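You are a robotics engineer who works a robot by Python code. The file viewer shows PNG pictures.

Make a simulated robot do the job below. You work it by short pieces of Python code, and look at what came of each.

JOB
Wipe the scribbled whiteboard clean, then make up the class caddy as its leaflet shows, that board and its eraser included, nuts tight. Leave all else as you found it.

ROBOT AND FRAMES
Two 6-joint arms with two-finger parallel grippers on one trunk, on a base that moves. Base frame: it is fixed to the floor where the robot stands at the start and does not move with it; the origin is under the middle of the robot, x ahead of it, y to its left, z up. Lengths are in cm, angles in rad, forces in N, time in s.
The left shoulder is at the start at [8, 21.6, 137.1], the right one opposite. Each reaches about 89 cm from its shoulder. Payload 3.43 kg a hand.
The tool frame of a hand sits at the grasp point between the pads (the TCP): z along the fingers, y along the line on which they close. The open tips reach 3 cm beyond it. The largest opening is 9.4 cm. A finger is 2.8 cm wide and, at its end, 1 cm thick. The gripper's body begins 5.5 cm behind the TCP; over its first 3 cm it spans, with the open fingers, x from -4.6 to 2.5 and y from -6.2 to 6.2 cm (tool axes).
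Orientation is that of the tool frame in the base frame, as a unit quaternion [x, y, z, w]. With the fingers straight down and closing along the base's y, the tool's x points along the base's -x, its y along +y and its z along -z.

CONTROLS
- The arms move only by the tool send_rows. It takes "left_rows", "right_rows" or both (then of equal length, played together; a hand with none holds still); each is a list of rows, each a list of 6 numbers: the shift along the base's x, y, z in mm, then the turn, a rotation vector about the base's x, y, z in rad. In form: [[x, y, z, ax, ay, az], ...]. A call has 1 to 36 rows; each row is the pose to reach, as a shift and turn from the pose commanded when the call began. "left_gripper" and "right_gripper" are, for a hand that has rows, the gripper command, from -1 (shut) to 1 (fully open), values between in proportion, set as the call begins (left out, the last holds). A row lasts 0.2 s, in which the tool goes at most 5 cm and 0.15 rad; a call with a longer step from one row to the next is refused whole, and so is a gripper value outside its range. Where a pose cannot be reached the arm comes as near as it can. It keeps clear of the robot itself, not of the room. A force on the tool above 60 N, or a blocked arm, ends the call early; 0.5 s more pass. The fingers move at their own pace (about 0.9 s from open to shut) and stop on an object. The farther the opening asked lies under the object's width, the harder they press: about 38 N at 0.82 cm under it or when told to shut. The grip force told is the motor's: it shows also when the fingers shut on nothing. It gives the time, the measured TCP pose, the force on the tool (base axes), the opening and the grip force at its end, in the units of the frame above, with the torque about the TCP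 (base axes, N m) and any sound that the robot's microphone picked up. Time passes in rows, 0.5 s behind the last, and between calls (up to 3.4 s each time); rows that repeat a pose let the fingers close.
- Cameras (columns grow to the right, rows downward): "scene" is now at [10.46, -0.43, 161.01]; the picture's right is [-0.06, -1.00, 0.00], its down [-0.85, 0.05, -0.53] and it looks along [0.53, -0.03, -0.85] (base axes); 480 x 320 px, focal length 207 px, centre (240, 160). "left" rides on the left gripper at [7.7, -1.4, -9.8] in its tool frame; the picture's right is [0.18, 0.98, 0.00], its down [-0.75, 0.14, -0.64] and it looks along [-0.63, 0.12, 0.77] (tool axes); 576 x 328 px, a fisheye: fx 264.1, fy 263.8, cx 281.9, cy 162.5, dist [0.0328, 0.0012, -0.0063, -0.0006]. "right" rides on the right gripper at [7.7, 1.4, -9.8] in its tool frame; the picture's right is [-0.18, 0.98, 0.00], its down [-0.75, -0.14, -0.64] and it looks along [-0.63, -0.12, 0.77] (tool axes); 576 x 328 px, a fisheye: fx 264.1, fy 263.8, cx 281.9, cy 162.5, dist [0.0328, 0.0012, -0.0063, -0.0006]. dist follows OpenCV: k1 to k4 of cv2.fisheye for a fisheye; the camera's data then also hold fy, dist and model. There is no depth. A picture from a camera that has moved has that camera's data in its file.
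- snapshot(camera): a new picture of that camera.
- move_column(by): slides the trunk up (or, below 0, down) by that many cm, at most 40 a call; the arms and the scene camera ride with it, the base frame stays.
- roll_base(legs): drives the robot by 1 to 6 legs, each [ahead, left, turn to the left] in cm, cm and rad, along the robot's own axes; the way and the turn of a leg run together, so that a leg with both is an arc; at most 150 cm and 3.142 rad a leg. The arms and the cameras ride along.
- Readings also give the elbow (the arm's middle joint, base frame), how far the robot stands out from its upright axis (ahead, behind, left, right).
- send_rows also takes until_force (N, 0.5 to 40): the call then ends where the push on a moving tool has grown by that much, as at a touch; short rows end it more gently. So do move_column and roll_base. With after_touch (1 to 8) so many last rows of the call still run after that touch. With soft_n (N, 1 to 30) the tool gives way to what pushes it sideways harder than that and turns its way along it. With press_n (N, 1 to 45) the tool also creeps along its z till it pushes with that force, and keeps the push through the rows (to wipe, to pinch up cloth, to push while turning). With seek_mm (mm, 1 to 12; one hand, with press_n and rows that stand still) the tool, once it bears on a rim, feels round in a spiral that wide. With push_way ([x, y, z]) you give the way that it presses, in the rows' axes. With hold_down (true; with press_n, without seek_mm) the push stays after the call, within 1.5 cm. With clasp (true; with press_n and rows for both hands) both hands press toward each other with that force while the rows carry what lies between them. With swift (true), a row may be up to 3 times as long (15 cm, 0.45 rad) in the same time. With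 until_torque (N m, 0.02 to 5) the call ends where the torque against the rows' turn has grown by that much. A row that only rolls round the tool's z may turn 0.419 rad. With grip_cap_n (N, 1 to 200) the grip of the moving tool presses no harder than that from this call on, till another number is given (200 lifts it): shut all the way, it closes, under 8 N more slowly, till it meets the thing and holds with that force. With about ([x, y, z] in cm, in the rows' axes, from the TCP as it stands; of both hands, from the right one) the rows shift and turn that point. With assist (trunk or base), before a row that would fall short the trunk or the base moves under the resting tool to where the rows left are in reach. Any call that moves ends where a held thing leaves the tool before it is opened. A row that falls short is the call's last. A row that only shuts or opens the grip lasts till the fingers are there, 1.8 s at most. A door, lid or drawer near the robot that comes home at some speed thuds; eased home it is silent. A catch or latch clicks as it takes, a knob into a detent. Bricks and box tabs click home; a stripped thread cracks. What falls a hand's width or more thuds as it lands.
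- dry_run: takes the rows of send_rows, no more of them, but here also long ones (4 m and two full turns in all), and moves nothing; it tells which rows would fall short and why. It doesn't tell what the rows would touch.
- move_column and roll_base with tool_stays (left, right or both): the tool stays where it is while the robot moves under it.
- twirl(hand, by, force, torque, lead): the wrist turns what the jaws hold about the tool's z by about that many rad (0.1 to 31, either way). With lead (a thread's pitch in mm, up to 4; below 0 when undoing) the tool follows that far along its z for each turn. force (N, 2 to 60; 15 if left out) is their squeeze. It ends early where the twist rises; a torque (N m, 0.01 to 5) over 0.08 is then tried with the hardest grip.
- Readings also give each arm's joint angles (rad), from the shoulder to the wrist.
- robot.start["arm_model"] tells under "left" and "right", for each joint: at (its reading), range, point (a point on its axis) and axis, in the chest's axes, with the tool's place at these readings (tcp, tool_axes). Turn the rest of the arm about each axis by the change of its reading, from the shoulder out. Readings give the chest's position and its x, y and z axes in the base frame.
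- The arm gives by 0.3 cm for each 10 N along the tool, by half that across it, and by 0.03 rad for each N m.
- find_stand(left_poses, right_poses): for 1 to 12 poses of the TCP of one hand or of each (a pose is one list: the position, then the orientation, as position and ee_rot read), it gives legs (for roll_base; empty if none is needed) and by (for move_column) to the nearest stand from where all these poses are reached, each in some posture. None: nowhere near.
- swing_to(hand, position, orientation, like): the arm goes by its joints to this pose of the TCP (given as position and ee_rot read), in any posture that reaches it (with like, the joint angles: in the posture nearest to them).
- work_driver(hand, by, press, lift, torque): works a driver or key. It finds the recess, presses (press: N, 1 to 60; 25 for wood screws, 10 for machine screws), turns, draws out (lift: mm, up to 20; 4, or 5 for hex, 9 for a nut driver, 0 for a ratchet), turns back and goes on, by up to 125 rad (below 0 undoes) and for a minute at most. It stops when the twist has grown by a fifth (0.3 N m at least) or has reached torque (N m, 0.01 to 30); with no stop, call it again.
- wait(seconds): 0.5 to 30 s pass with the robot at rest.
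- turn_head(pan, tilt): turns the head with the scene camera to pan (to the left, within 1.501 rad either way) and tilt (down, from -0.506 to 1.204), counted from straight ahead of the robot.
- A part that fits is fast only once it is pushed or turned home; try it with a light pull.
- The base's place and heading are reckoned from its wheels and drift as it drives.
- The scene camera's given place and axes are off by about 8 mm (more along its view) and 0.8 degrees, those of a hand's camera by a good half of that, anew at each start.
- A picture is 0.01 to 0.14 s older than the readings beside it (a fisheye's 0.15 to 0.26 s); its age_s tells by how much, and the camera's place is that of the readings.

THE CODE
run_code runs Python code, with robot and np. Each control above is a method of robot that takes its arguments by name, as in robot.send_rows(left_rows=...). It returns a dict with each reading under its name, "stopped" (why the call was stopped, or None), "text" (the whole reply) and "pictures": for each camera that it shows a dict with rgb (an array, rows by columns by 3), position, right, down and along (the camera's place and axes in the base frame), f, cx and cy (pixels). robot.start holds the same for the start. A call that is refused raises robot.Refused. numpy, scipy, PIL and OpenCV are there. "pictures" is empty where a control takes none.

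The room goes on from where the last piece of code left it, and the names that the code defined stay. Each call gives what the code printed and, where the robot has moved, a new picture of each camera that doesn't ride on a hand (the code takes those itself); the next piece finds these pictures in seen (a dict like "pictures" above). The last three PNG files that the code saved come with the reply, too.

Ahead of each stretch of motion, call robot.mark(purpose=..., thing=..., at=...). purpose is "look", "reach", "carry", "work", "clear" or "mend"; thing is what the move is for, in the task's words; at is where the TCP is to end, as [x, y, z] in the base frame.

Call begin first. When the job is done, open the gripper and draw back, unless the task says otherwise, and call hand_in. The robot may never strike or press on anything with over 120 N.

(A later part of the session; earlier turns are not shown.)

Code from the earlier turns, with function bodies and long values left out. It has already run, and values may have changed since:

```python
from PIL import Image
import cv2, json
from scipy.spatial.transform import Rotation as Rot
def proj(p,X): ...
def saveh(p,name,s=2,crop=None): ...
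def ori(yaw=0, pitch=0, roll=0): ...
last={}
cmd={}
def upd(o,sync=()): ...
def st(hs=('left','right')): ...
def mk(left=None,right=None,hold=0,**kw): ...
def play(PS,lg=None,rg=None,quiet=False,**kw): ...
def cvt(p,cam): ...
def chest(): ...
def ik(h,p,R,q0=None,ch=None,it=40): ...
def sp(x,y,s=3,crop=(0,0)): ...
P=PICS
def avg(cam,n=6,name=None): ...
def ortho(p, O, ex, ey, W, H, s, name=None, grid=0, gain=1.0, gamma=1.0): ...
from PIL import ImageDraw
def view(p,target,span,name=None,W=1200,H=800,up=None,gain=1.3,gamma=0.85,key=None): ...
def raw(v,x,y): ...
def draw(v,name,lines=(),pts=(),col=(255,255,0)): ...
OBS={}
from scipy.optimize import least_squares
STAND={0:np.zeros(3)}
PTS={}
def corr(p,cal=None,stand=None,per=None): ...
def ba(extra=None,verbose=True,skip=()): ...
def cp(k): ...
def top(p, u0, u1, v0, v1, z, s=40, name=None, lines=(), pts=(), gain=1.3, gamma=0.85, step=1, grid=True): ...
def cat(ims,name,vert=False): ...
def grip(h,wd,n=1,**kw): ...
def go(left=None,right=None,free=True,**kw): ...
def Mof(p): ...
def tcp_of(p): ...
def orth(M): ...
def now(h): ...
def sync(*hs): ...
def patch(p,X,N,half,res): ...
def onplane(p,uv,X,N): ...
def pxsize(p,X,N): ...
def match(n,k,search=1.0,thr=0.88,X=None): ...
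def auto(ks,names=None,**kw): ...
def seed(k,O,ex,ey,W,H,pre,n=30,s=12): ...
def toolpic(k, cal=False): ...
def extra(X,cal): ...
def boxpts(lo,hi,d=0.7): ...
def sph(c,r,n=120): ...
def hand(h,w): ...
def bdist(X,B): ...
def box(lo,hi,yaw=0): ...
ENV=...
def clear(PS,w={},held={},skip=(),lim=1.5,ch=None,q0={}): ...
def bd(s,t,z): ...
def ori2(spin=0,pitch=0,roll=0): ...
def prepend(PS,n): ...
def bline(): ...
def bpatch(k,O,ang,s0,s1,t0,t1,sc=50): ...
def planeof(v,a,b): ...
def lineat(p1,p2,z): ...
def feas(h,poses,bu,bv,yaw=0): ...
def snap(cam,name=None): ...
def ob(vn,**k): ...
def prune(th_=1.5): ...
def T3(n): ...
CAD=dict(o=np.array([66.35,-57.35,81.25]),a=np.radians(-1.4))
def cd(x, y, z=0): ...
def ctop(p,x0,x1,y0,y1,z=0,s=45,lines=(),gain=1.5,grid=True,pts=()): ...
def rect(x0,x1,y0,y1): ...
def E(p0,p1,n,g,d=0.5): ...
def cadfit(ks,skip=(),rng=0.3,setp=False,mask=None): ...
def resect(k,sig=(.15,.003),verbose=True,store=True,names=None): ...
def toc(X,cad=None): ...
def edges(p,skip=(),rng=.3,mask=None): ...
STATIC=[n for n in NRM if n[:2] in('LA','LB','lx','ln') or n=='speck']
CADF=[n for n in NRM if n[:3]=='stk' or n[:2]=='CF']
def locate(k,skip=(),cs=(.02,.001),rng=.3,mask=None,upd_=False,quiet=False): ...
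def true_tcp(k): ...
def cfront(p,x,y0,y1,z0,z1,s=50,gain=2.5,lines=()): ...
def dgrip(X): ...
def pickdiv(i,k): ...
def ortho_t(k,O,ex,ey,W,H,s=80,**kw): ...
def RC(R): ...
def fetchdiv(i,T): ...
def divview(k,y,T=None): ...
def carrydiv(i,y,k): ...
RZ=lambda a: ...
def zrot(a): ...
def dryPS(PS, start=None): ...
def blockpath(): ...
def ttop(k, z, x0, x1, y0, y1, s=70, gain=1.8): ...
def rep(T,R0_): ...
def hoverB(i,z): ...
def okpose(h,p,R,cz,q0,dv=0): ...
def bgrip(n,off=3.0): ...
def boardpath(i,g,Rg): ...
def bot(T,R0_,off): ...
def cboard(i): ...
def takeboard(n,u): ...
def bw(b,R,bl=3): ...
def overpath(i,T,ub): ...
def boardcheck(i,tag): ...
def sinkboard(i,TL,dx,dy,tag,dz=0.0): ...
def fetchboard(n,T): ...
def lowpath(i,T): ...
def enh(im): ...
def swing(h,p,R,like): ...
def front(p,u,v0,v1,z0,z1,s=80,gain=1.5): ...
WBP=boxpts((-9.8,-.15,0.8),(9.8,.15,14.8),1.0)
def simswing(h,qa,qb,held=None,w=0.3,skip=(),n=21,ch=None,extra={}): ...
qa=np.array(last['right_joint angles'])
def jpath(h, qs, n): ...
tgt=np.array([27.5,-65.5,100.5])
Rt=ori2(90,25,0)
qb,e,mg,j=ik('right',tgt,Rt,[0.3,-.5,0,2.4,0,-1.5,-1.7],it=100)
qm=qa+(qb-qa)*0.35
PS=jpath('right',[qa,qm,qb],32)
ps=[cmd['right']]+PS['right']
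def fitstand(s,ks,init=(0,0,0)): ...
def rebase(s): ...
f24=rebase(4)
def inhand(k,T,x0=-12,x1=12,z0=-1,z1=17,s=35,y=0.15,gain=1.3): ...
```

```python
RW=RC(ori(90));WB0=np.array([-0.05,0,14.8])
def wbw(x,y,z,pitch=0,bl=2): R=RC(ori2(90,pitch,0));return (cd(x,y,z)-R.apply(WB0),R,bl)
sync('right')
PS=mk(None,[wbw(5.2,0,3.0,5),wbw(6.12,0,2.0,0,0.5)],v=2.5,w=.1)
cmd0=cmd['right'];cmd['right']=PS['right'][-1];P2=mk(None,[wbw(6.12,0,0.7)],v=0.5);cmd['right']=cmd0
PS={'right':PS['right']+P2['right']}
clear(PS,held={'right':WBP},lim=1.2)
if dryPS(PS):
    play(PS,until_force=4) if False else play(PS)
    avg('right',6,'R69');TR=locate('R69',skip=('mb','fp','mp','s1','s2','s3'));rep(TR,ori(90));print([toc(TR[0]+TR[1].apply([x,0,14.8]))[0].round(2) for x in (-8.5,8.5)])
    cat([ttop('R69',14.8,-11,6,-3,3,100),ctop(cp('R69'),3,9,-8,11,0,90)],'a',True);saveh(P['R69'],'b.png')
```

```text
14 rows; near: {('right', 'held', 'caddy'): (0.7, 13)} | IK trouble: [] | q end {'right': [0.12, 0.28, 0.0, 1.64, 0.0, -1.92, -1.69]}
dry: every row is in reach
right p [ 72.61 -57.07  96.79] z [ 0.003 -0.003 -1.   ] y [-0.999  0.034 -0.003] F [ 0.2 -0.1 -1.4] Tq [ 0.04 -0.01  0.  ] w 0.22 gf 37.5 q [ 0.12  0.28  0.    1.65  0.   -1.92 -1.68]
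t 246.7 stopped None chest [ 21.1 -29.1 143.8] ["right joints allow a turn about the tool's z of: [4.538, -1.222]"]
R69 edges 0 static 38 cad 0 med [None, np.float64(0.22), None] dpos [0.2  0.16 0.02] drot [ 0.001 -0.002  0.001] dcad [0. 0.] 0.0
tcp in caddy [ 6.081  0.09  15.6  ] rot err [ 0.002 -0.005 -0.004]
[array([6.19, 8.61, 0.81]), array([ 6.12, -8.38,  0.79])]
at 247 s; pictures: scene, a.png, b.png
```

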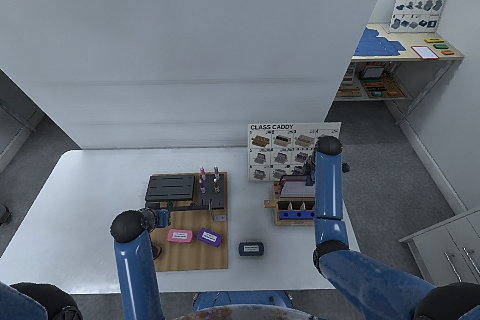

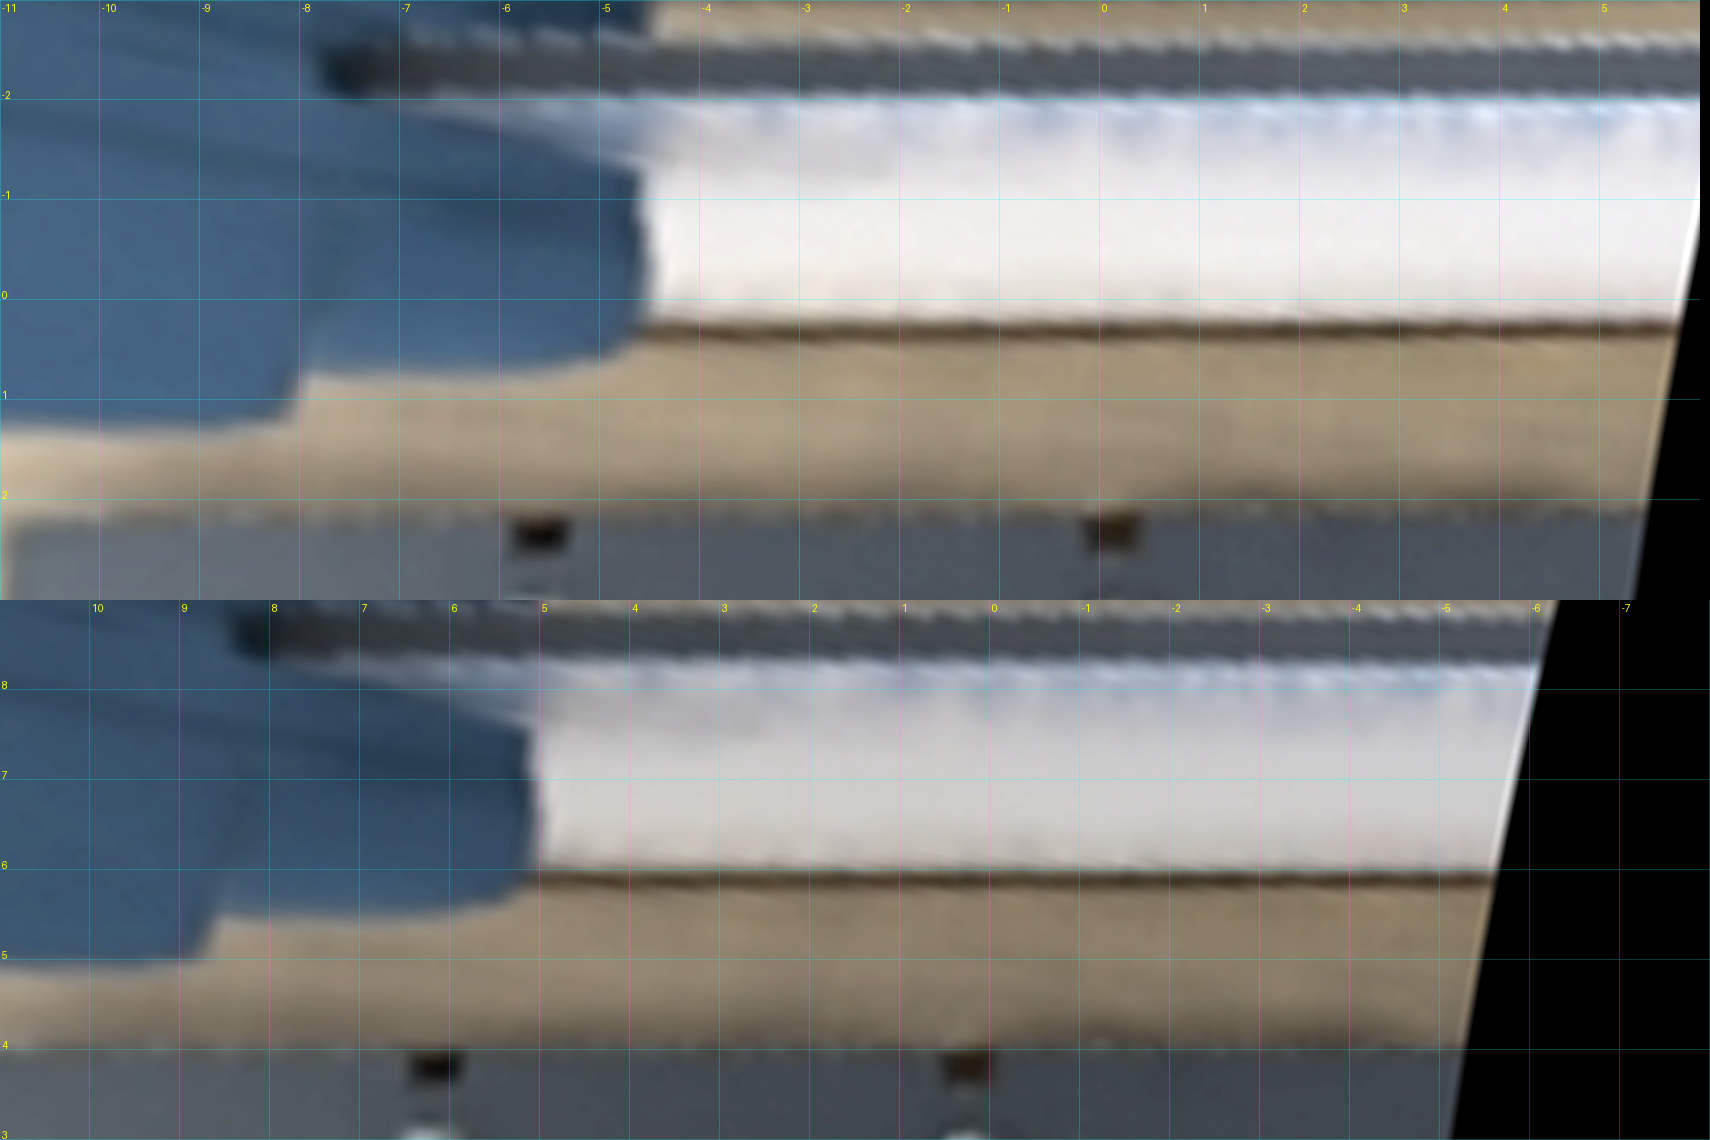

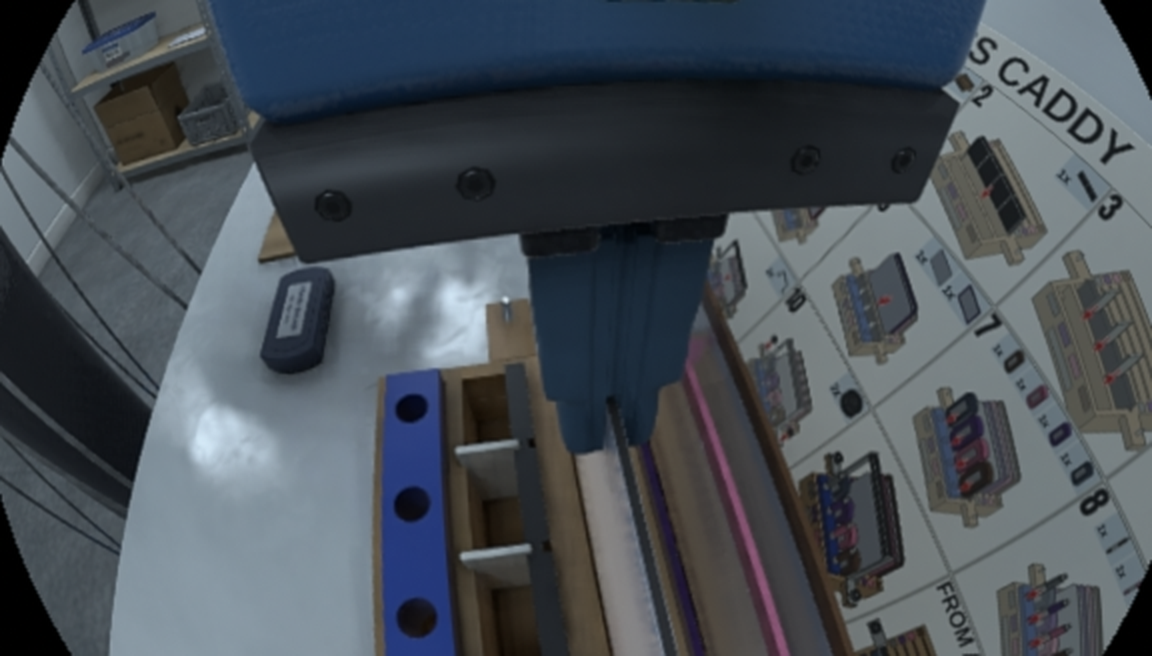

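```python
cmd['right']=TR;c0=toc(TR[0])[0]
go(None,[(cd(c0[0],c0[1]-0.1,c0[2]-0.15),TR[1],0),(cd(c0[0],c0[1]-0.1,9.3),TR[1])],free=False,v=0.45,until_force=3)
avg('right',4,'R70');TR=locate('R70',skip=('mb','fp','mp','s1','s2','s3'));rep(TR,ori(90));print([toc(TR[0]+TR[1].apply([x,0,14.8]))[0].round(2) for x in (-8.5,8.5)])
saveh(P['R70'],'b.png')
```

```text
right p [ 72.68 -57.39  96.14] z [ 0.003 -0.003 -1.   ] y [-0.999  0.034 -0.003] F [ 0.4 -0.7 -0.6] Tq [-0.04 -0.03  0.04] w 0.22 gf 37.8 q [ 0.12  0.27  0.    1.63  0.   -1.9  -1.68]
t 248.0 stopped stopped in row 4 (right hand): the force on the tool changed by as much as was asked; the commanded pose now lies on the row's line, as far along as the tool got chest [ 21.1 -29.1 143.9] ["right joints allow a turn about the tool's z of: [4.538, -1.222]", "stopped in row 4 (right hand): the force on the tool changed by as much as was asked; the commanded pose now lies on the row's line, as far along as the tool got"]
R70 edges 0 static 38 cad 0 med [None, np.float64(0.21), None] dpos [0.23 0.05 0.1 ] drot [ 0.001 -0.004 -0.001] dcad [0. 0.] 0.0
tcp in caddy [ 6.188 -0.057 14.969] rot err [ 0.001 -0.006 -0.004]
[array([6.31, 8.46, 0.18]), array([ 6.23, -8.54,  0.16])]
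at 248 s; pictures: scene, b.png
```

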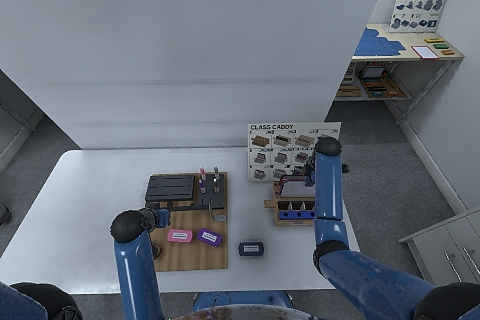

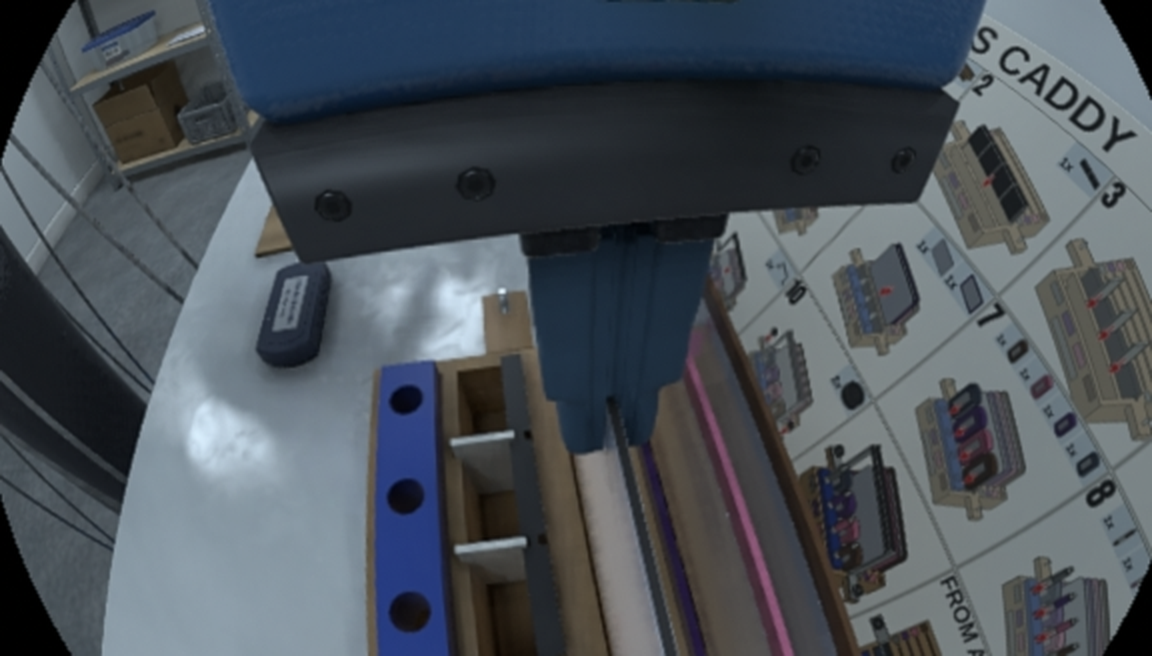

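```python
cat([ctop(cp('R70'),4,8,-7,6,0,120)],'a')
cmd['right']=TR;c0=toc(TR[0])[0];Rn=Rot.from_rotvec([0,0,0.003])*TR[1]
go(None,[(cd(c0[0]-0.13,c0[1],c0[2]+0.03),Rn,0),(cd(c0[0]-0.13,c0[1],9.3),Rn)],free=False,v=0.45,until_force=3)
avg('right',4,'R71');TR=locate('R71',skip=('mb','fp','mp','s1','s2','s3'));rep(TR,ori(90));print([toc(TR[0]+TR[1].apply([x,0,14.8]))[0].round(2) for x in (-8.5,8.5)])
saveh(P['R71'],'b.png')
```

```text
right p [ 72.52 -57.3   96.22] z [ 0.002  0.001 -1.   ] y [-1.     0.026 -0.002] F [0.1 0.8 0.7] Tq [-0.01 -0.01 -0.02] w 0.22 gf 38.1 q [ 0.12  0.27  0.    1.63  0.   -1.9  -1.69]
t 249.1 stopped stopped in row 3 (right hand): the force on the tool changed by as much as was asked; the commanded pose now lies on the row's line, as far along as the tool got chest [ 21.1 -29.1 143.9] ["right joints allow a turn about the tool's z of: [4.538, -1.222]", "stopped in row 3 (right hand): the force on the tool changed by as much as was asked; the commanded pose now lies on the row's line, as far along as the tool got"]
R71 edges 0 static 37 cad 0 med [None, np.float64(0.24), None] dpos [0.23 0.16 0.05] drot [ 0.002 -0.003 -0.   ] dcad [0. 0.] 0.0
tcp in caddy [ 6.032 -0.033 14.952] rot err [ 0.001 -0.007  0.   ]
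[array([6.14, 8.49, 0.16]), array([ 6.14, -8.51,  0.14])]
at 249 s; pictures: scene, a.png, b.png
```

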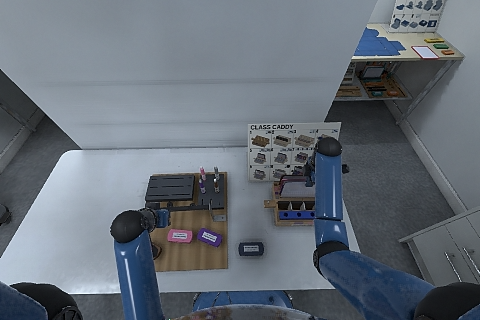

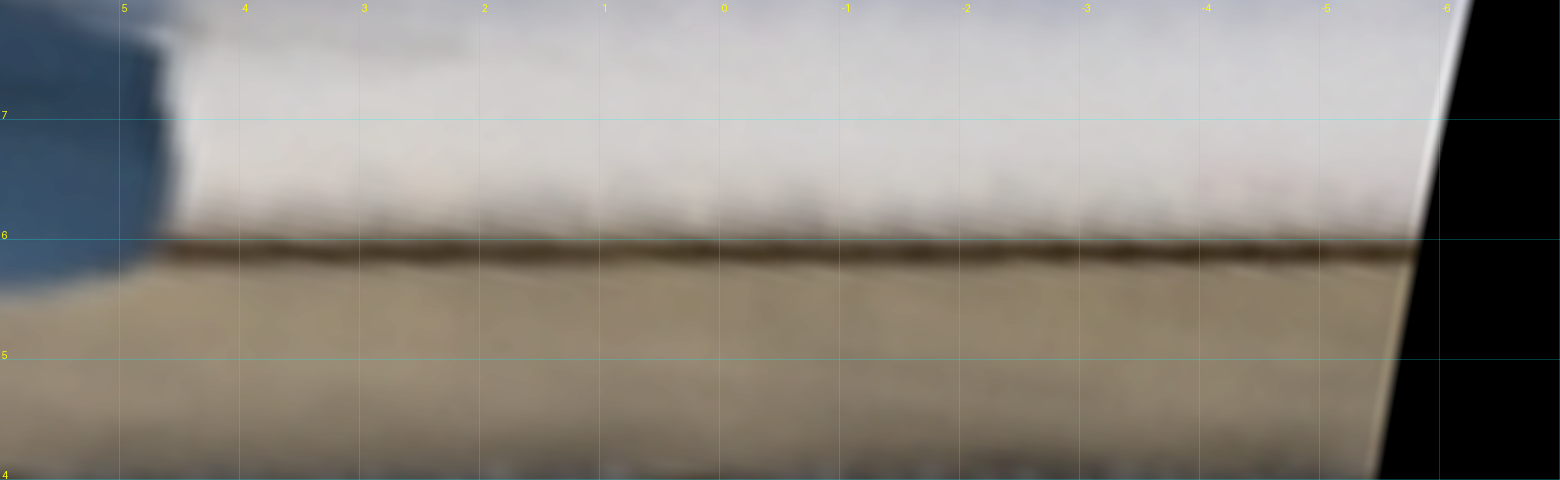

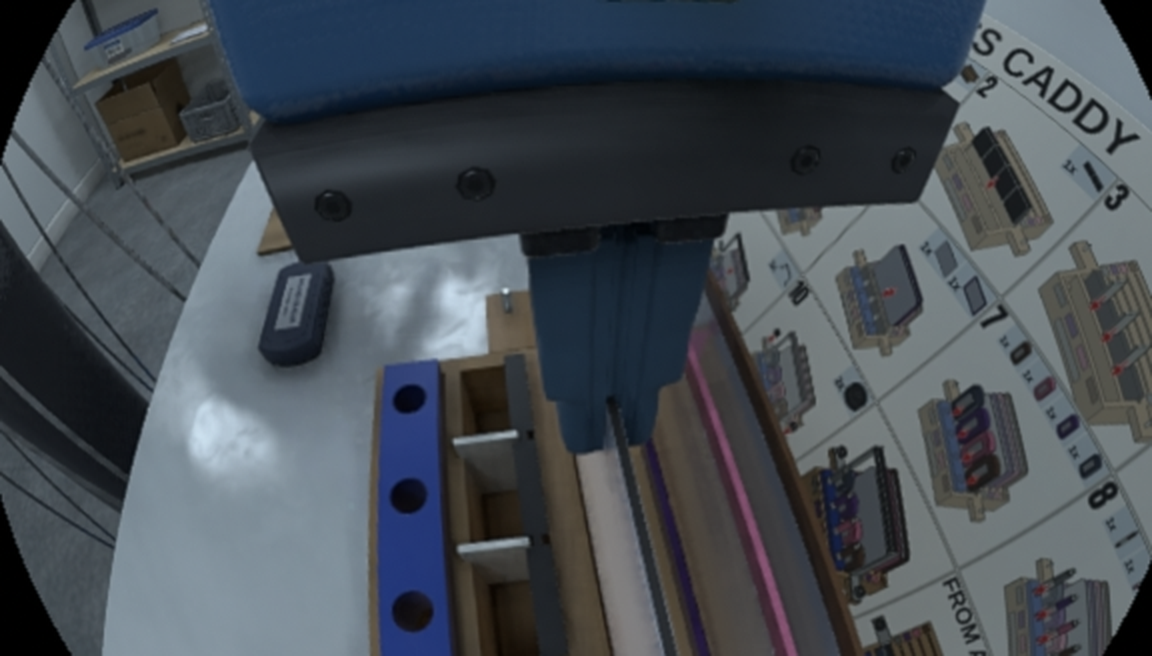

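```python
avg('right',10,'R71');TR=locate('R71',skip=('mb','fp','mp','s1','s2','s3'));avg('left',8,'L71');locate('L71',skip=('mb','fp','mp','s0','s1','s2','s3'))
cat([ctop(cp(k),3.5,7,-7,6,0,110,grid=False) for k in ('R69','R70','R71')],'a',True)
def prof(k,y,x0=5.2,x1=6.8,z=0,n=33,dy=1.0):
    p=cp(k);xs=np.linspace(x0,x1,n);im=p['rgb'].astype(np.float32);o=0
    for yy in np.linspace(y-dy,y+dy,21):
        uv=proj(p,np.array([cd(x,yy,z) for x in xs])).astype(np.float32);o=o+cv2.remap(im,uv[None,:,0],uv[None,:,1],cv2.INTER_CUBIC)[0].mean(1)
    return (o/21).round().astype(int)
print(np.linspace(5.2,6.8,33).round(2))
for k in ('R69','R70','R71'):
    for y in (3,-4): print(k,y,prof(k,y))
v=view(cp('L71'),cd(6,8,0),14,'b',gain=1.8)
```

```text
R71 edges 0 static 37 cad 0 med [None, np.float64(0.24), None] dpos [0.23 0.16 0.05] drot [ 0.002 -0.003 -0.   ] dcad [0. 0.] 0.0
L71 edges 0 static 45 cad 0 med [None, np.float64(0.13), None] dpos [0.12 0.12 0.05] drot [ 0.    -0.003  0.005] dcad [0. 0.] 0.0
[5.2  5.25 5.3  5.35 5.4  5.45 5.5  5.55 5.6  5.65 5.7  5.75 5.8  5.85 5.9  5.95 6.   6.05 6.1  6.15 6.2  6.25 6.3  6.35 6.4  6.45 6.5  6.55 6.6
 6.65 6.7  6.75 6.8 ]
R69 3 [ 76  76  76  75  75  74  73  73  73  72  68  59  46  36  37  50  69  89 105 114 119 121 122 123 125 126 128 129 131 131 132 132 132]
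R69 -4 [ 71  71  71  72  72  71  71  70  71  72  71  65  49  33  34  51  75  95 108 114 117 119 120 122 124 126 127 129 130 131 131 132 132]
R70 3 [ 81  81  81  81  81  80  79  79  78  77  74  65  50  36  31  40  55  71  83  91  99 105 112 117 121 125 128 130 131 132 133 134 134]
R70 -4 [ 74  74  73  73  72  72  72  72  72  72  71  64  48  30  25  37  58  77  90  99 106 111 115 119 121 123 125 127 128 130 131 132 133]
R71 3 [ 76  76  76  75  74  73  72  72  72  71  68  60  47  40  44  61  82 101 113 119 121 122 123 124 126 127 129 130 130 131 131 131 131]
R71 -4 [ 71  71  71  71  71  70  69  68  68  69  68  61  46  33  38  58  81 100 111 115 117 118 120 121 123 125 126 128 129 130 131 131 131]
at 249 s; pictures: a.png, b.png
```

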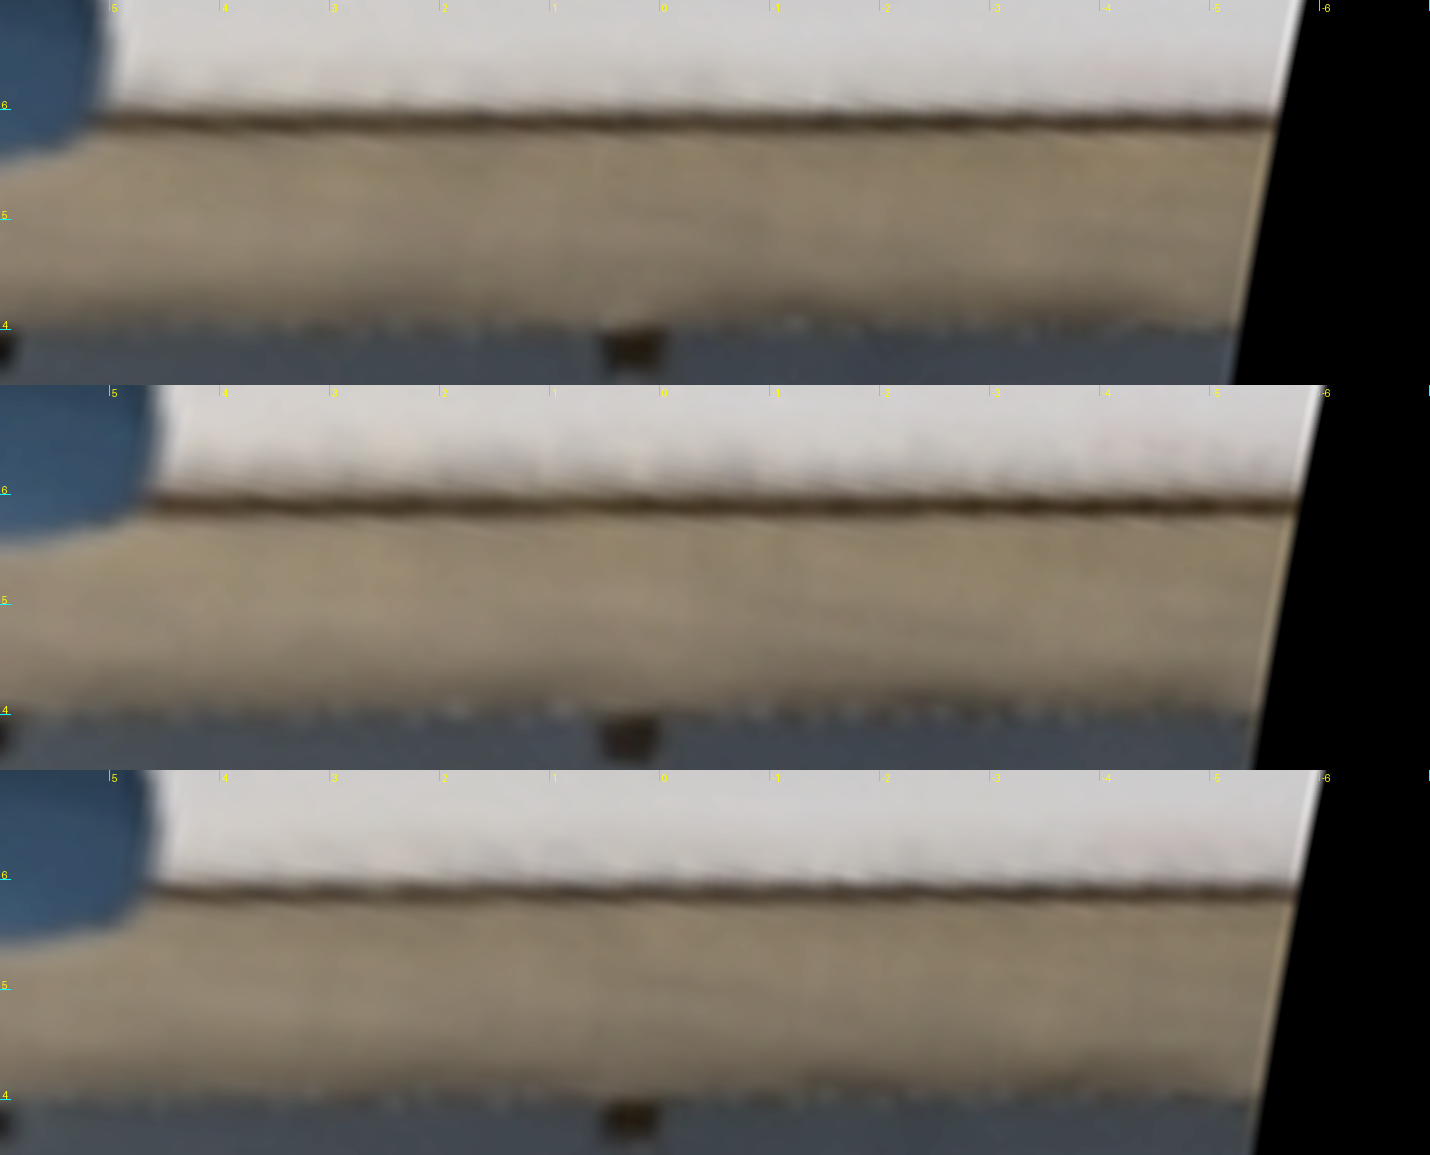

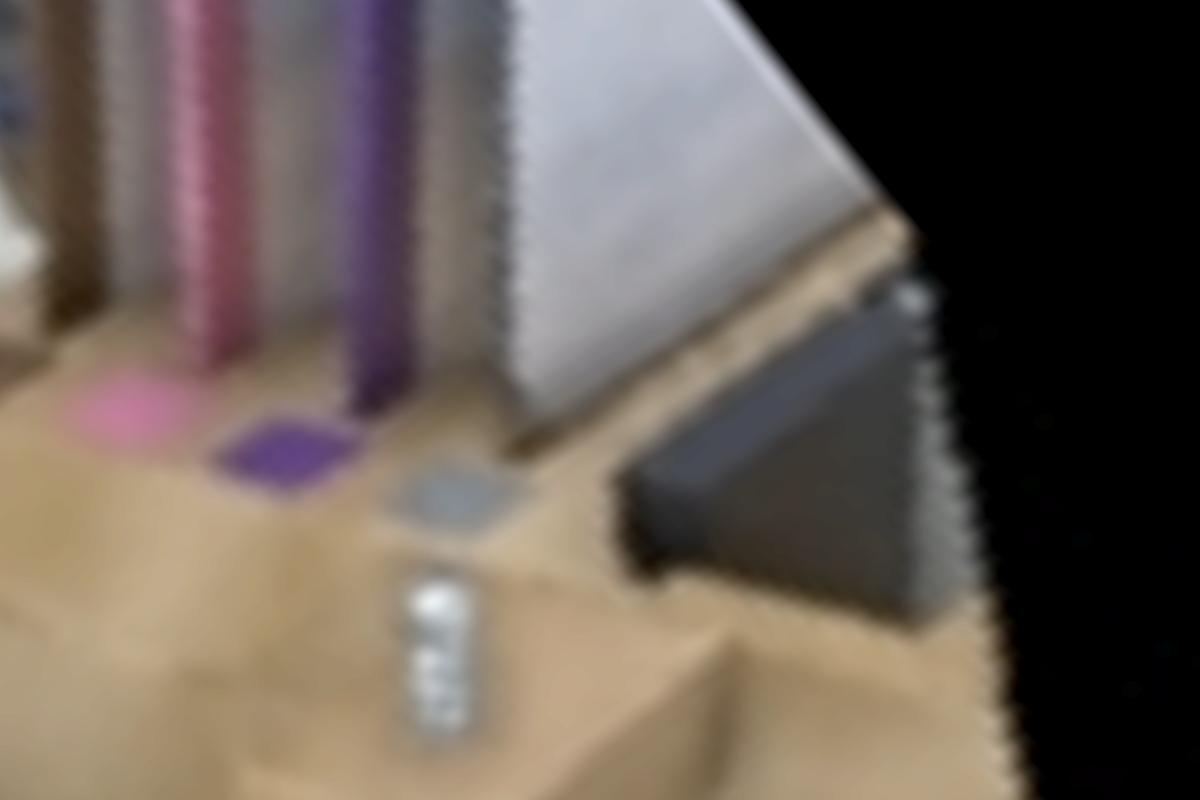

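```python
cmd['right']=TR;c0=toc(TR[0])[0];Rn=TR[1]
go(None,[(cd(c0[0]-0.09,c0[1],c0[2]+0.2),Rn,0),(cd(c0[0]-0.09,c0[1],9.3),Rn)],free=False,v=0.4,until_force=3)
avg('right',8,'R72');TR=locate('R72',skip=('mb','fp','mp','s1','s2','s3'));rep(TR,ori(90));print([toc(TR[0]+TR[1].apply([x,0,14.8]))[0].round(2) for x in (-8.5,8.5)])
for y in (3,-4): print(y,prof('R72',y))
saveh(P['R72'],'b.png')
```

```text
right p [ 72.47 -57.36  91.08] z [ 0.004  0.001 -1.   ] y [-1.     0.026 -0.004] F [-0.5 -0.2  0. ] Tq [ 0.   -0.06 -0.03] w 0.22 gf 38.0 q [ 0.12  0.25  0.    1.5   0.   -1.74 -1.69]
t 253.2 stopped stopped in row 18 (right hand): the force on the tool changed by as much as was asked; the commanded pose now lies on the row's line, as far along as the tool got chest [ 21.1 -29.  143.9] ["right joints allow a turn about the tool's z of: [4.538, -1.222]", "stopped in row 18 (right hand): the force on the tool changed by as much as was asked; the commanded pose now lies on the row's line, as far along as the tool got"]
R72 edges 0 static 26 cad 0 med [None, np.float64(0.27), None] dpos [0.23 0.07 0.07] drot [ 0.001 -0.003 -0.001] dcad [0. 0.] 0.0
tcp in caddy [ 5.953 -0.083  9.764] rot err [ 0.002 -0.007 -0.   ]
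[array([ 6.05,  8.45, -5.02]), array([ 6.05, -8.55, -5.05])]
3 [52 49 47 46 45 44 43 43 42 41 41 41 40 40 40 39 38 37 37 36 35 35 35 35 34 34 34 34 35 37 39 42 44]
-4 [ 69  69  69  68  66  65  63  62  61  60  63  68  75  78  83  89  95 100 104 108 111 113 116 118 120 121 122 123 123 123 123 123 123]
at 253 s; pictures: scene, b.png
```

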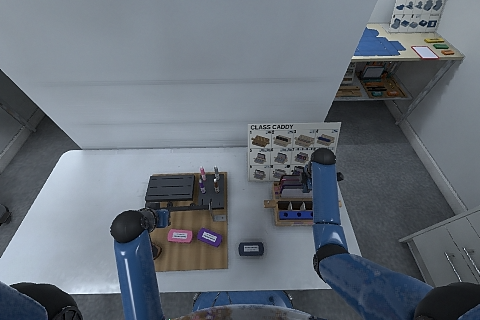

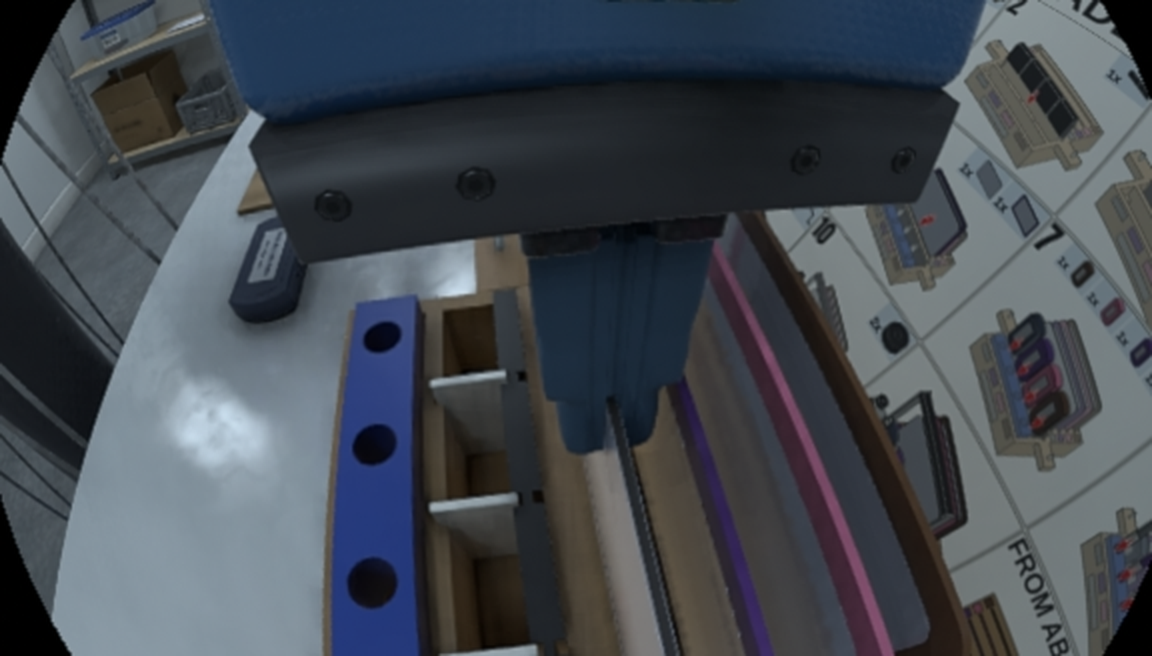

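```python
avg('right',16,'R72')
L=np.array([PTS[n] for n in STATIC if n.startswith('LA') or n.startswith('LB')]);c_=L.mean(0);nn=np.linalg.svd(L-c_)[2][2];nn*=np.sign(-nn[0]);print(c_,nn)
ex=np.cross([0,0,1],nn);ex/=np.linalg.norm(ex);ex*=np.sign(-ex[1]);ey=np.cross(ex,nn);ey*=np.sign(-ey[2])
LF=(c_,ex,ey)
def leaf(k,a0,a1,b0,b1,s=60,gain=2.2): return Image.fromarray(ortho(cp(k),LF[0]+a0*LF[1]+b0*LF[2],LF[1],LF[2],a1-a0,b1-b0,s,gain=gain,gamma=.8))
cat([leaf('R71',-23,23,-16,16,40)],'a')
cat([leaf('R72',-2,20,-6,6,85)],'b')
```

```text
[ 90.743 -52.108  86.044] [-0.868  0.009  0.497]
at 253 s; pictures: a.png, b.png
```

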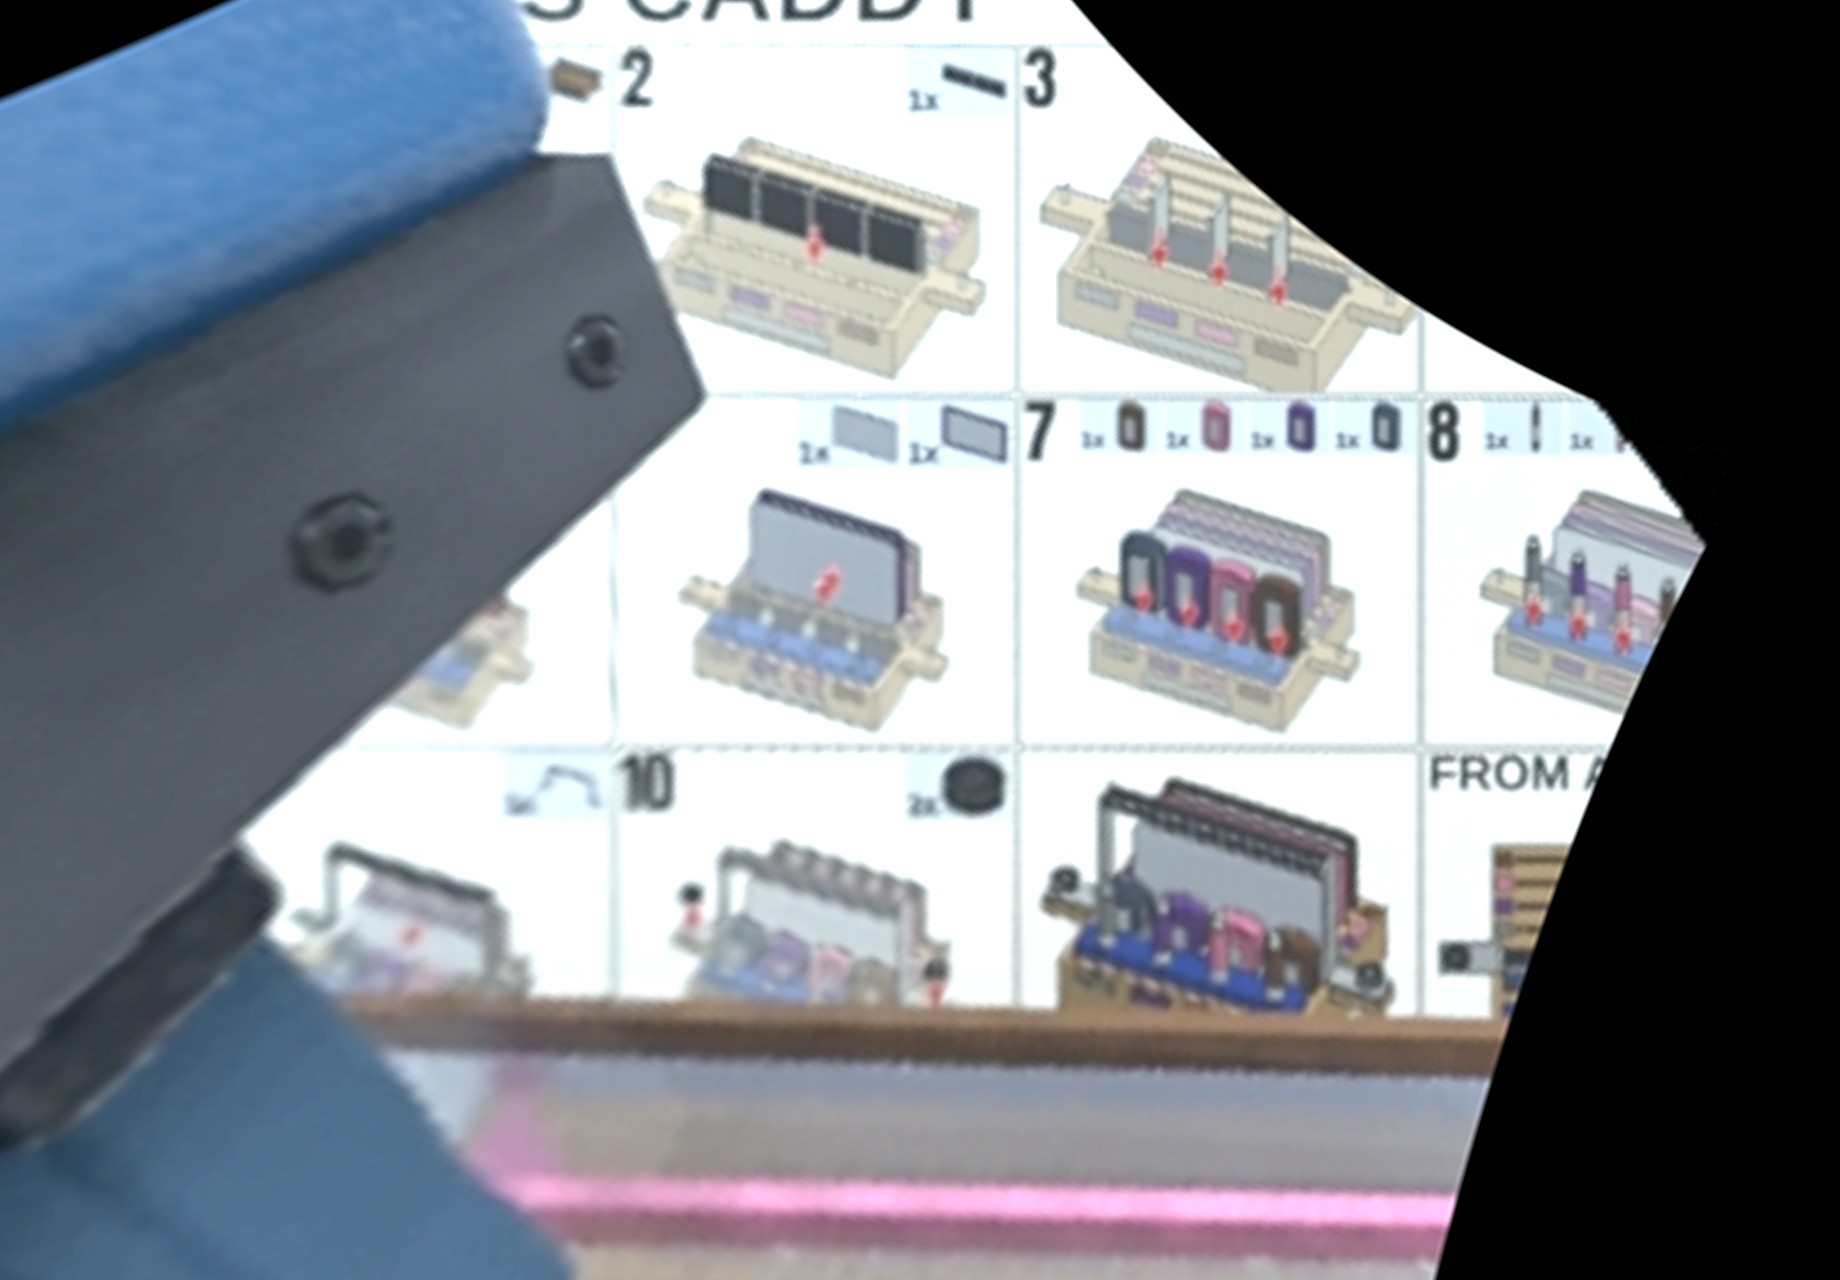

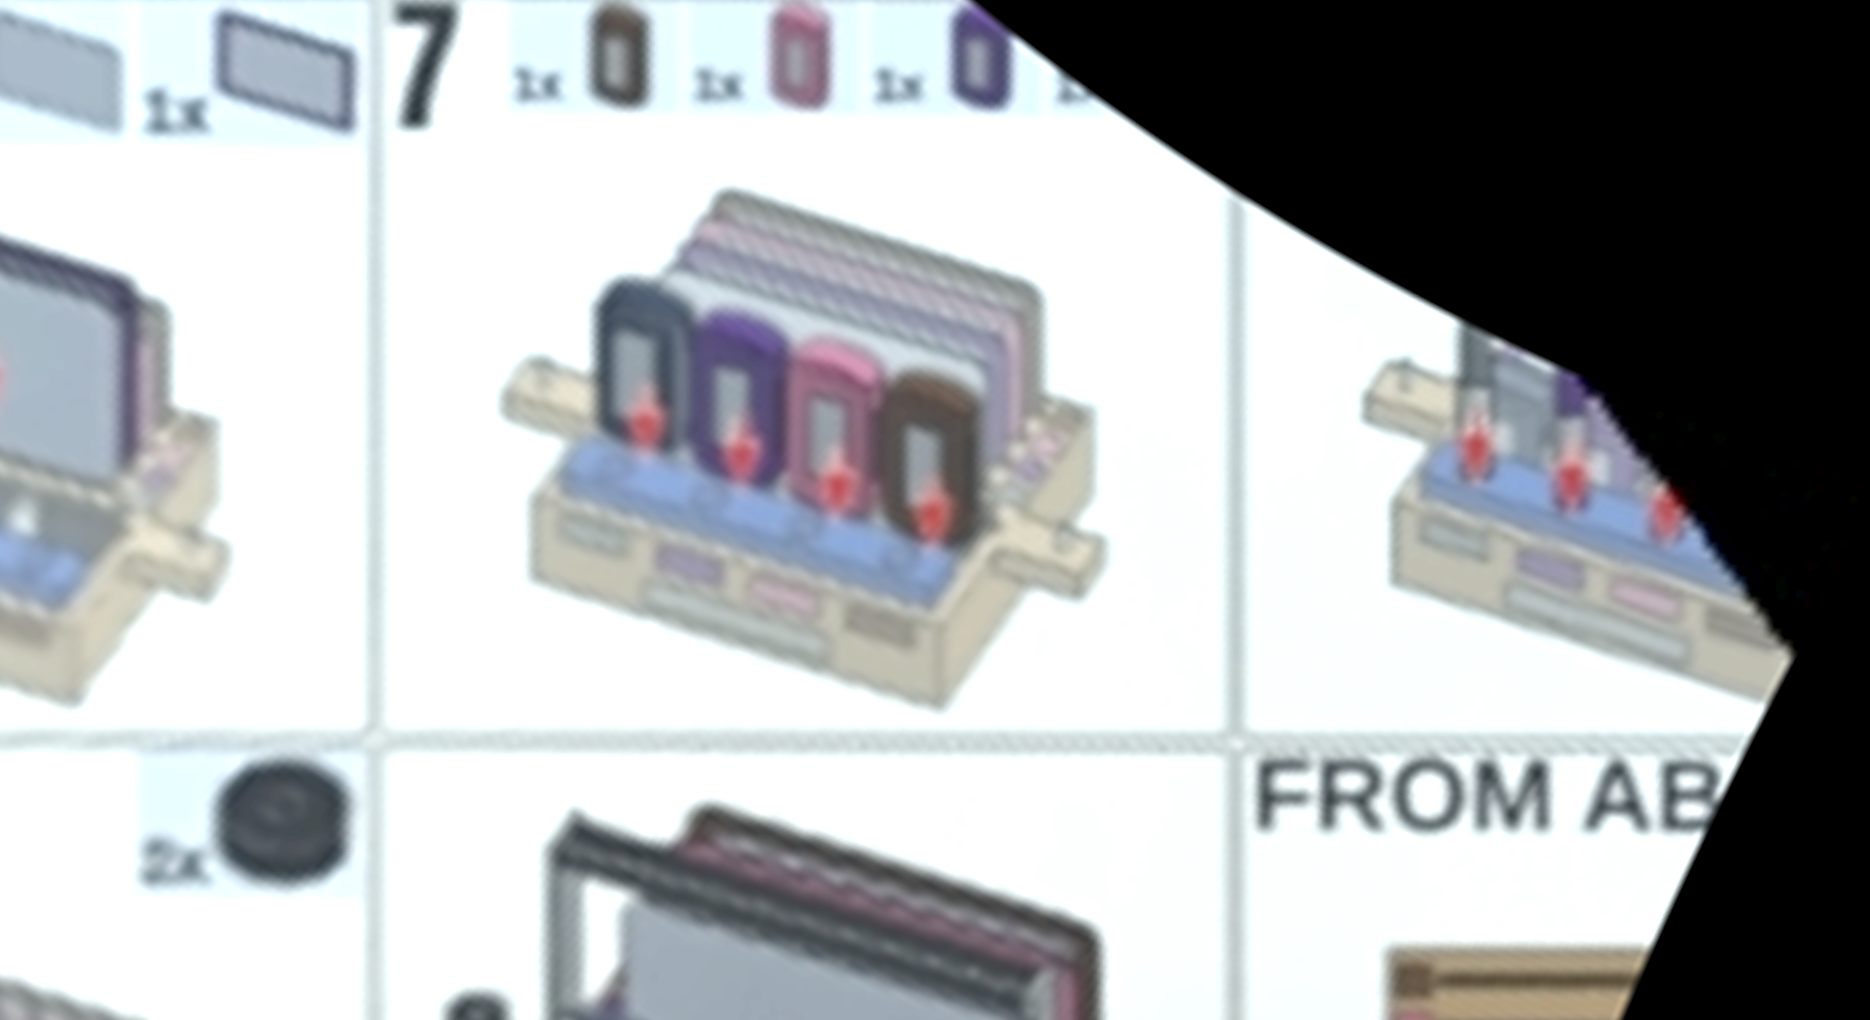

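```python
def eroutline(c,yaw,z,L=10.6,W=4.9,S=9.1):
    # yaw: turn of the long axis from +v
    a=np.array([-np.sin(np.radians(yaw)),np.cos(np.radians(yaw))]);b=np.array([a[1],-a[0]]);t=np.linspace(-1,1,9)
    e=[(S/2+(L-S)/2*(1-x*x),W/2*x) for x in t];pts=e+[(-p,-q) for p,q in e]+e[:1]
    return [np.r_[np.array(c[:2])+p*a+q*b,z] for p,q in pts]
ER={'grey':[f24((52,-33.4,77.3)),0.],'purple':[f24((56.2,-15.9,78.1)),-21.5],'pink':[f24((57.9,-3.2,78.1)),-5.7],'brown':[f24((53.3,7.3,78.1)),-40.]}
for k in ('L61','R61','S61'): locate(k,skip=('mb','fp','mp','s0','s1','s2','s3'))
ls=[eroutline(c,y,c[2]) for c,y in ER.values()]
cat([top(cp(k),46,65,-41,15,78.0,32,lines=ls,grid=False) for k in ('S68','L61')],'a',True)
cat([top(cp(k),47,58,-41,-25,77.3,55,lines=ls,grid=False,gain=2) for k in ('R68','R69')],'b')
```

```text
L61 edges 0 static 19 cad 5 med [None, np.float64(0.1), np.float64(0.08)] dpos [ 0.01  0.03 -0.02] drot [0.    0.001 0.002] dcad [-0.  0.] -0.0
R61 edges 0 static 5 cad 3 med [None, np.float64(0.25), np.float64(0.12)] dpos [ 0.01 -0.01 -0.  ] drot [-0.  0. -0.] dcad [-0.  0.] -0.0
S61 edges 0 static 37 cad 5 med [None, np.float64(0.08), np.float64(0.13)] dpos [-0.02 -0.01 -0.01] drot [-0.     0.002 -0.001] dcad [ 0. -0.] 0.0
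at 253 s; pictures: a.png, b.png
```

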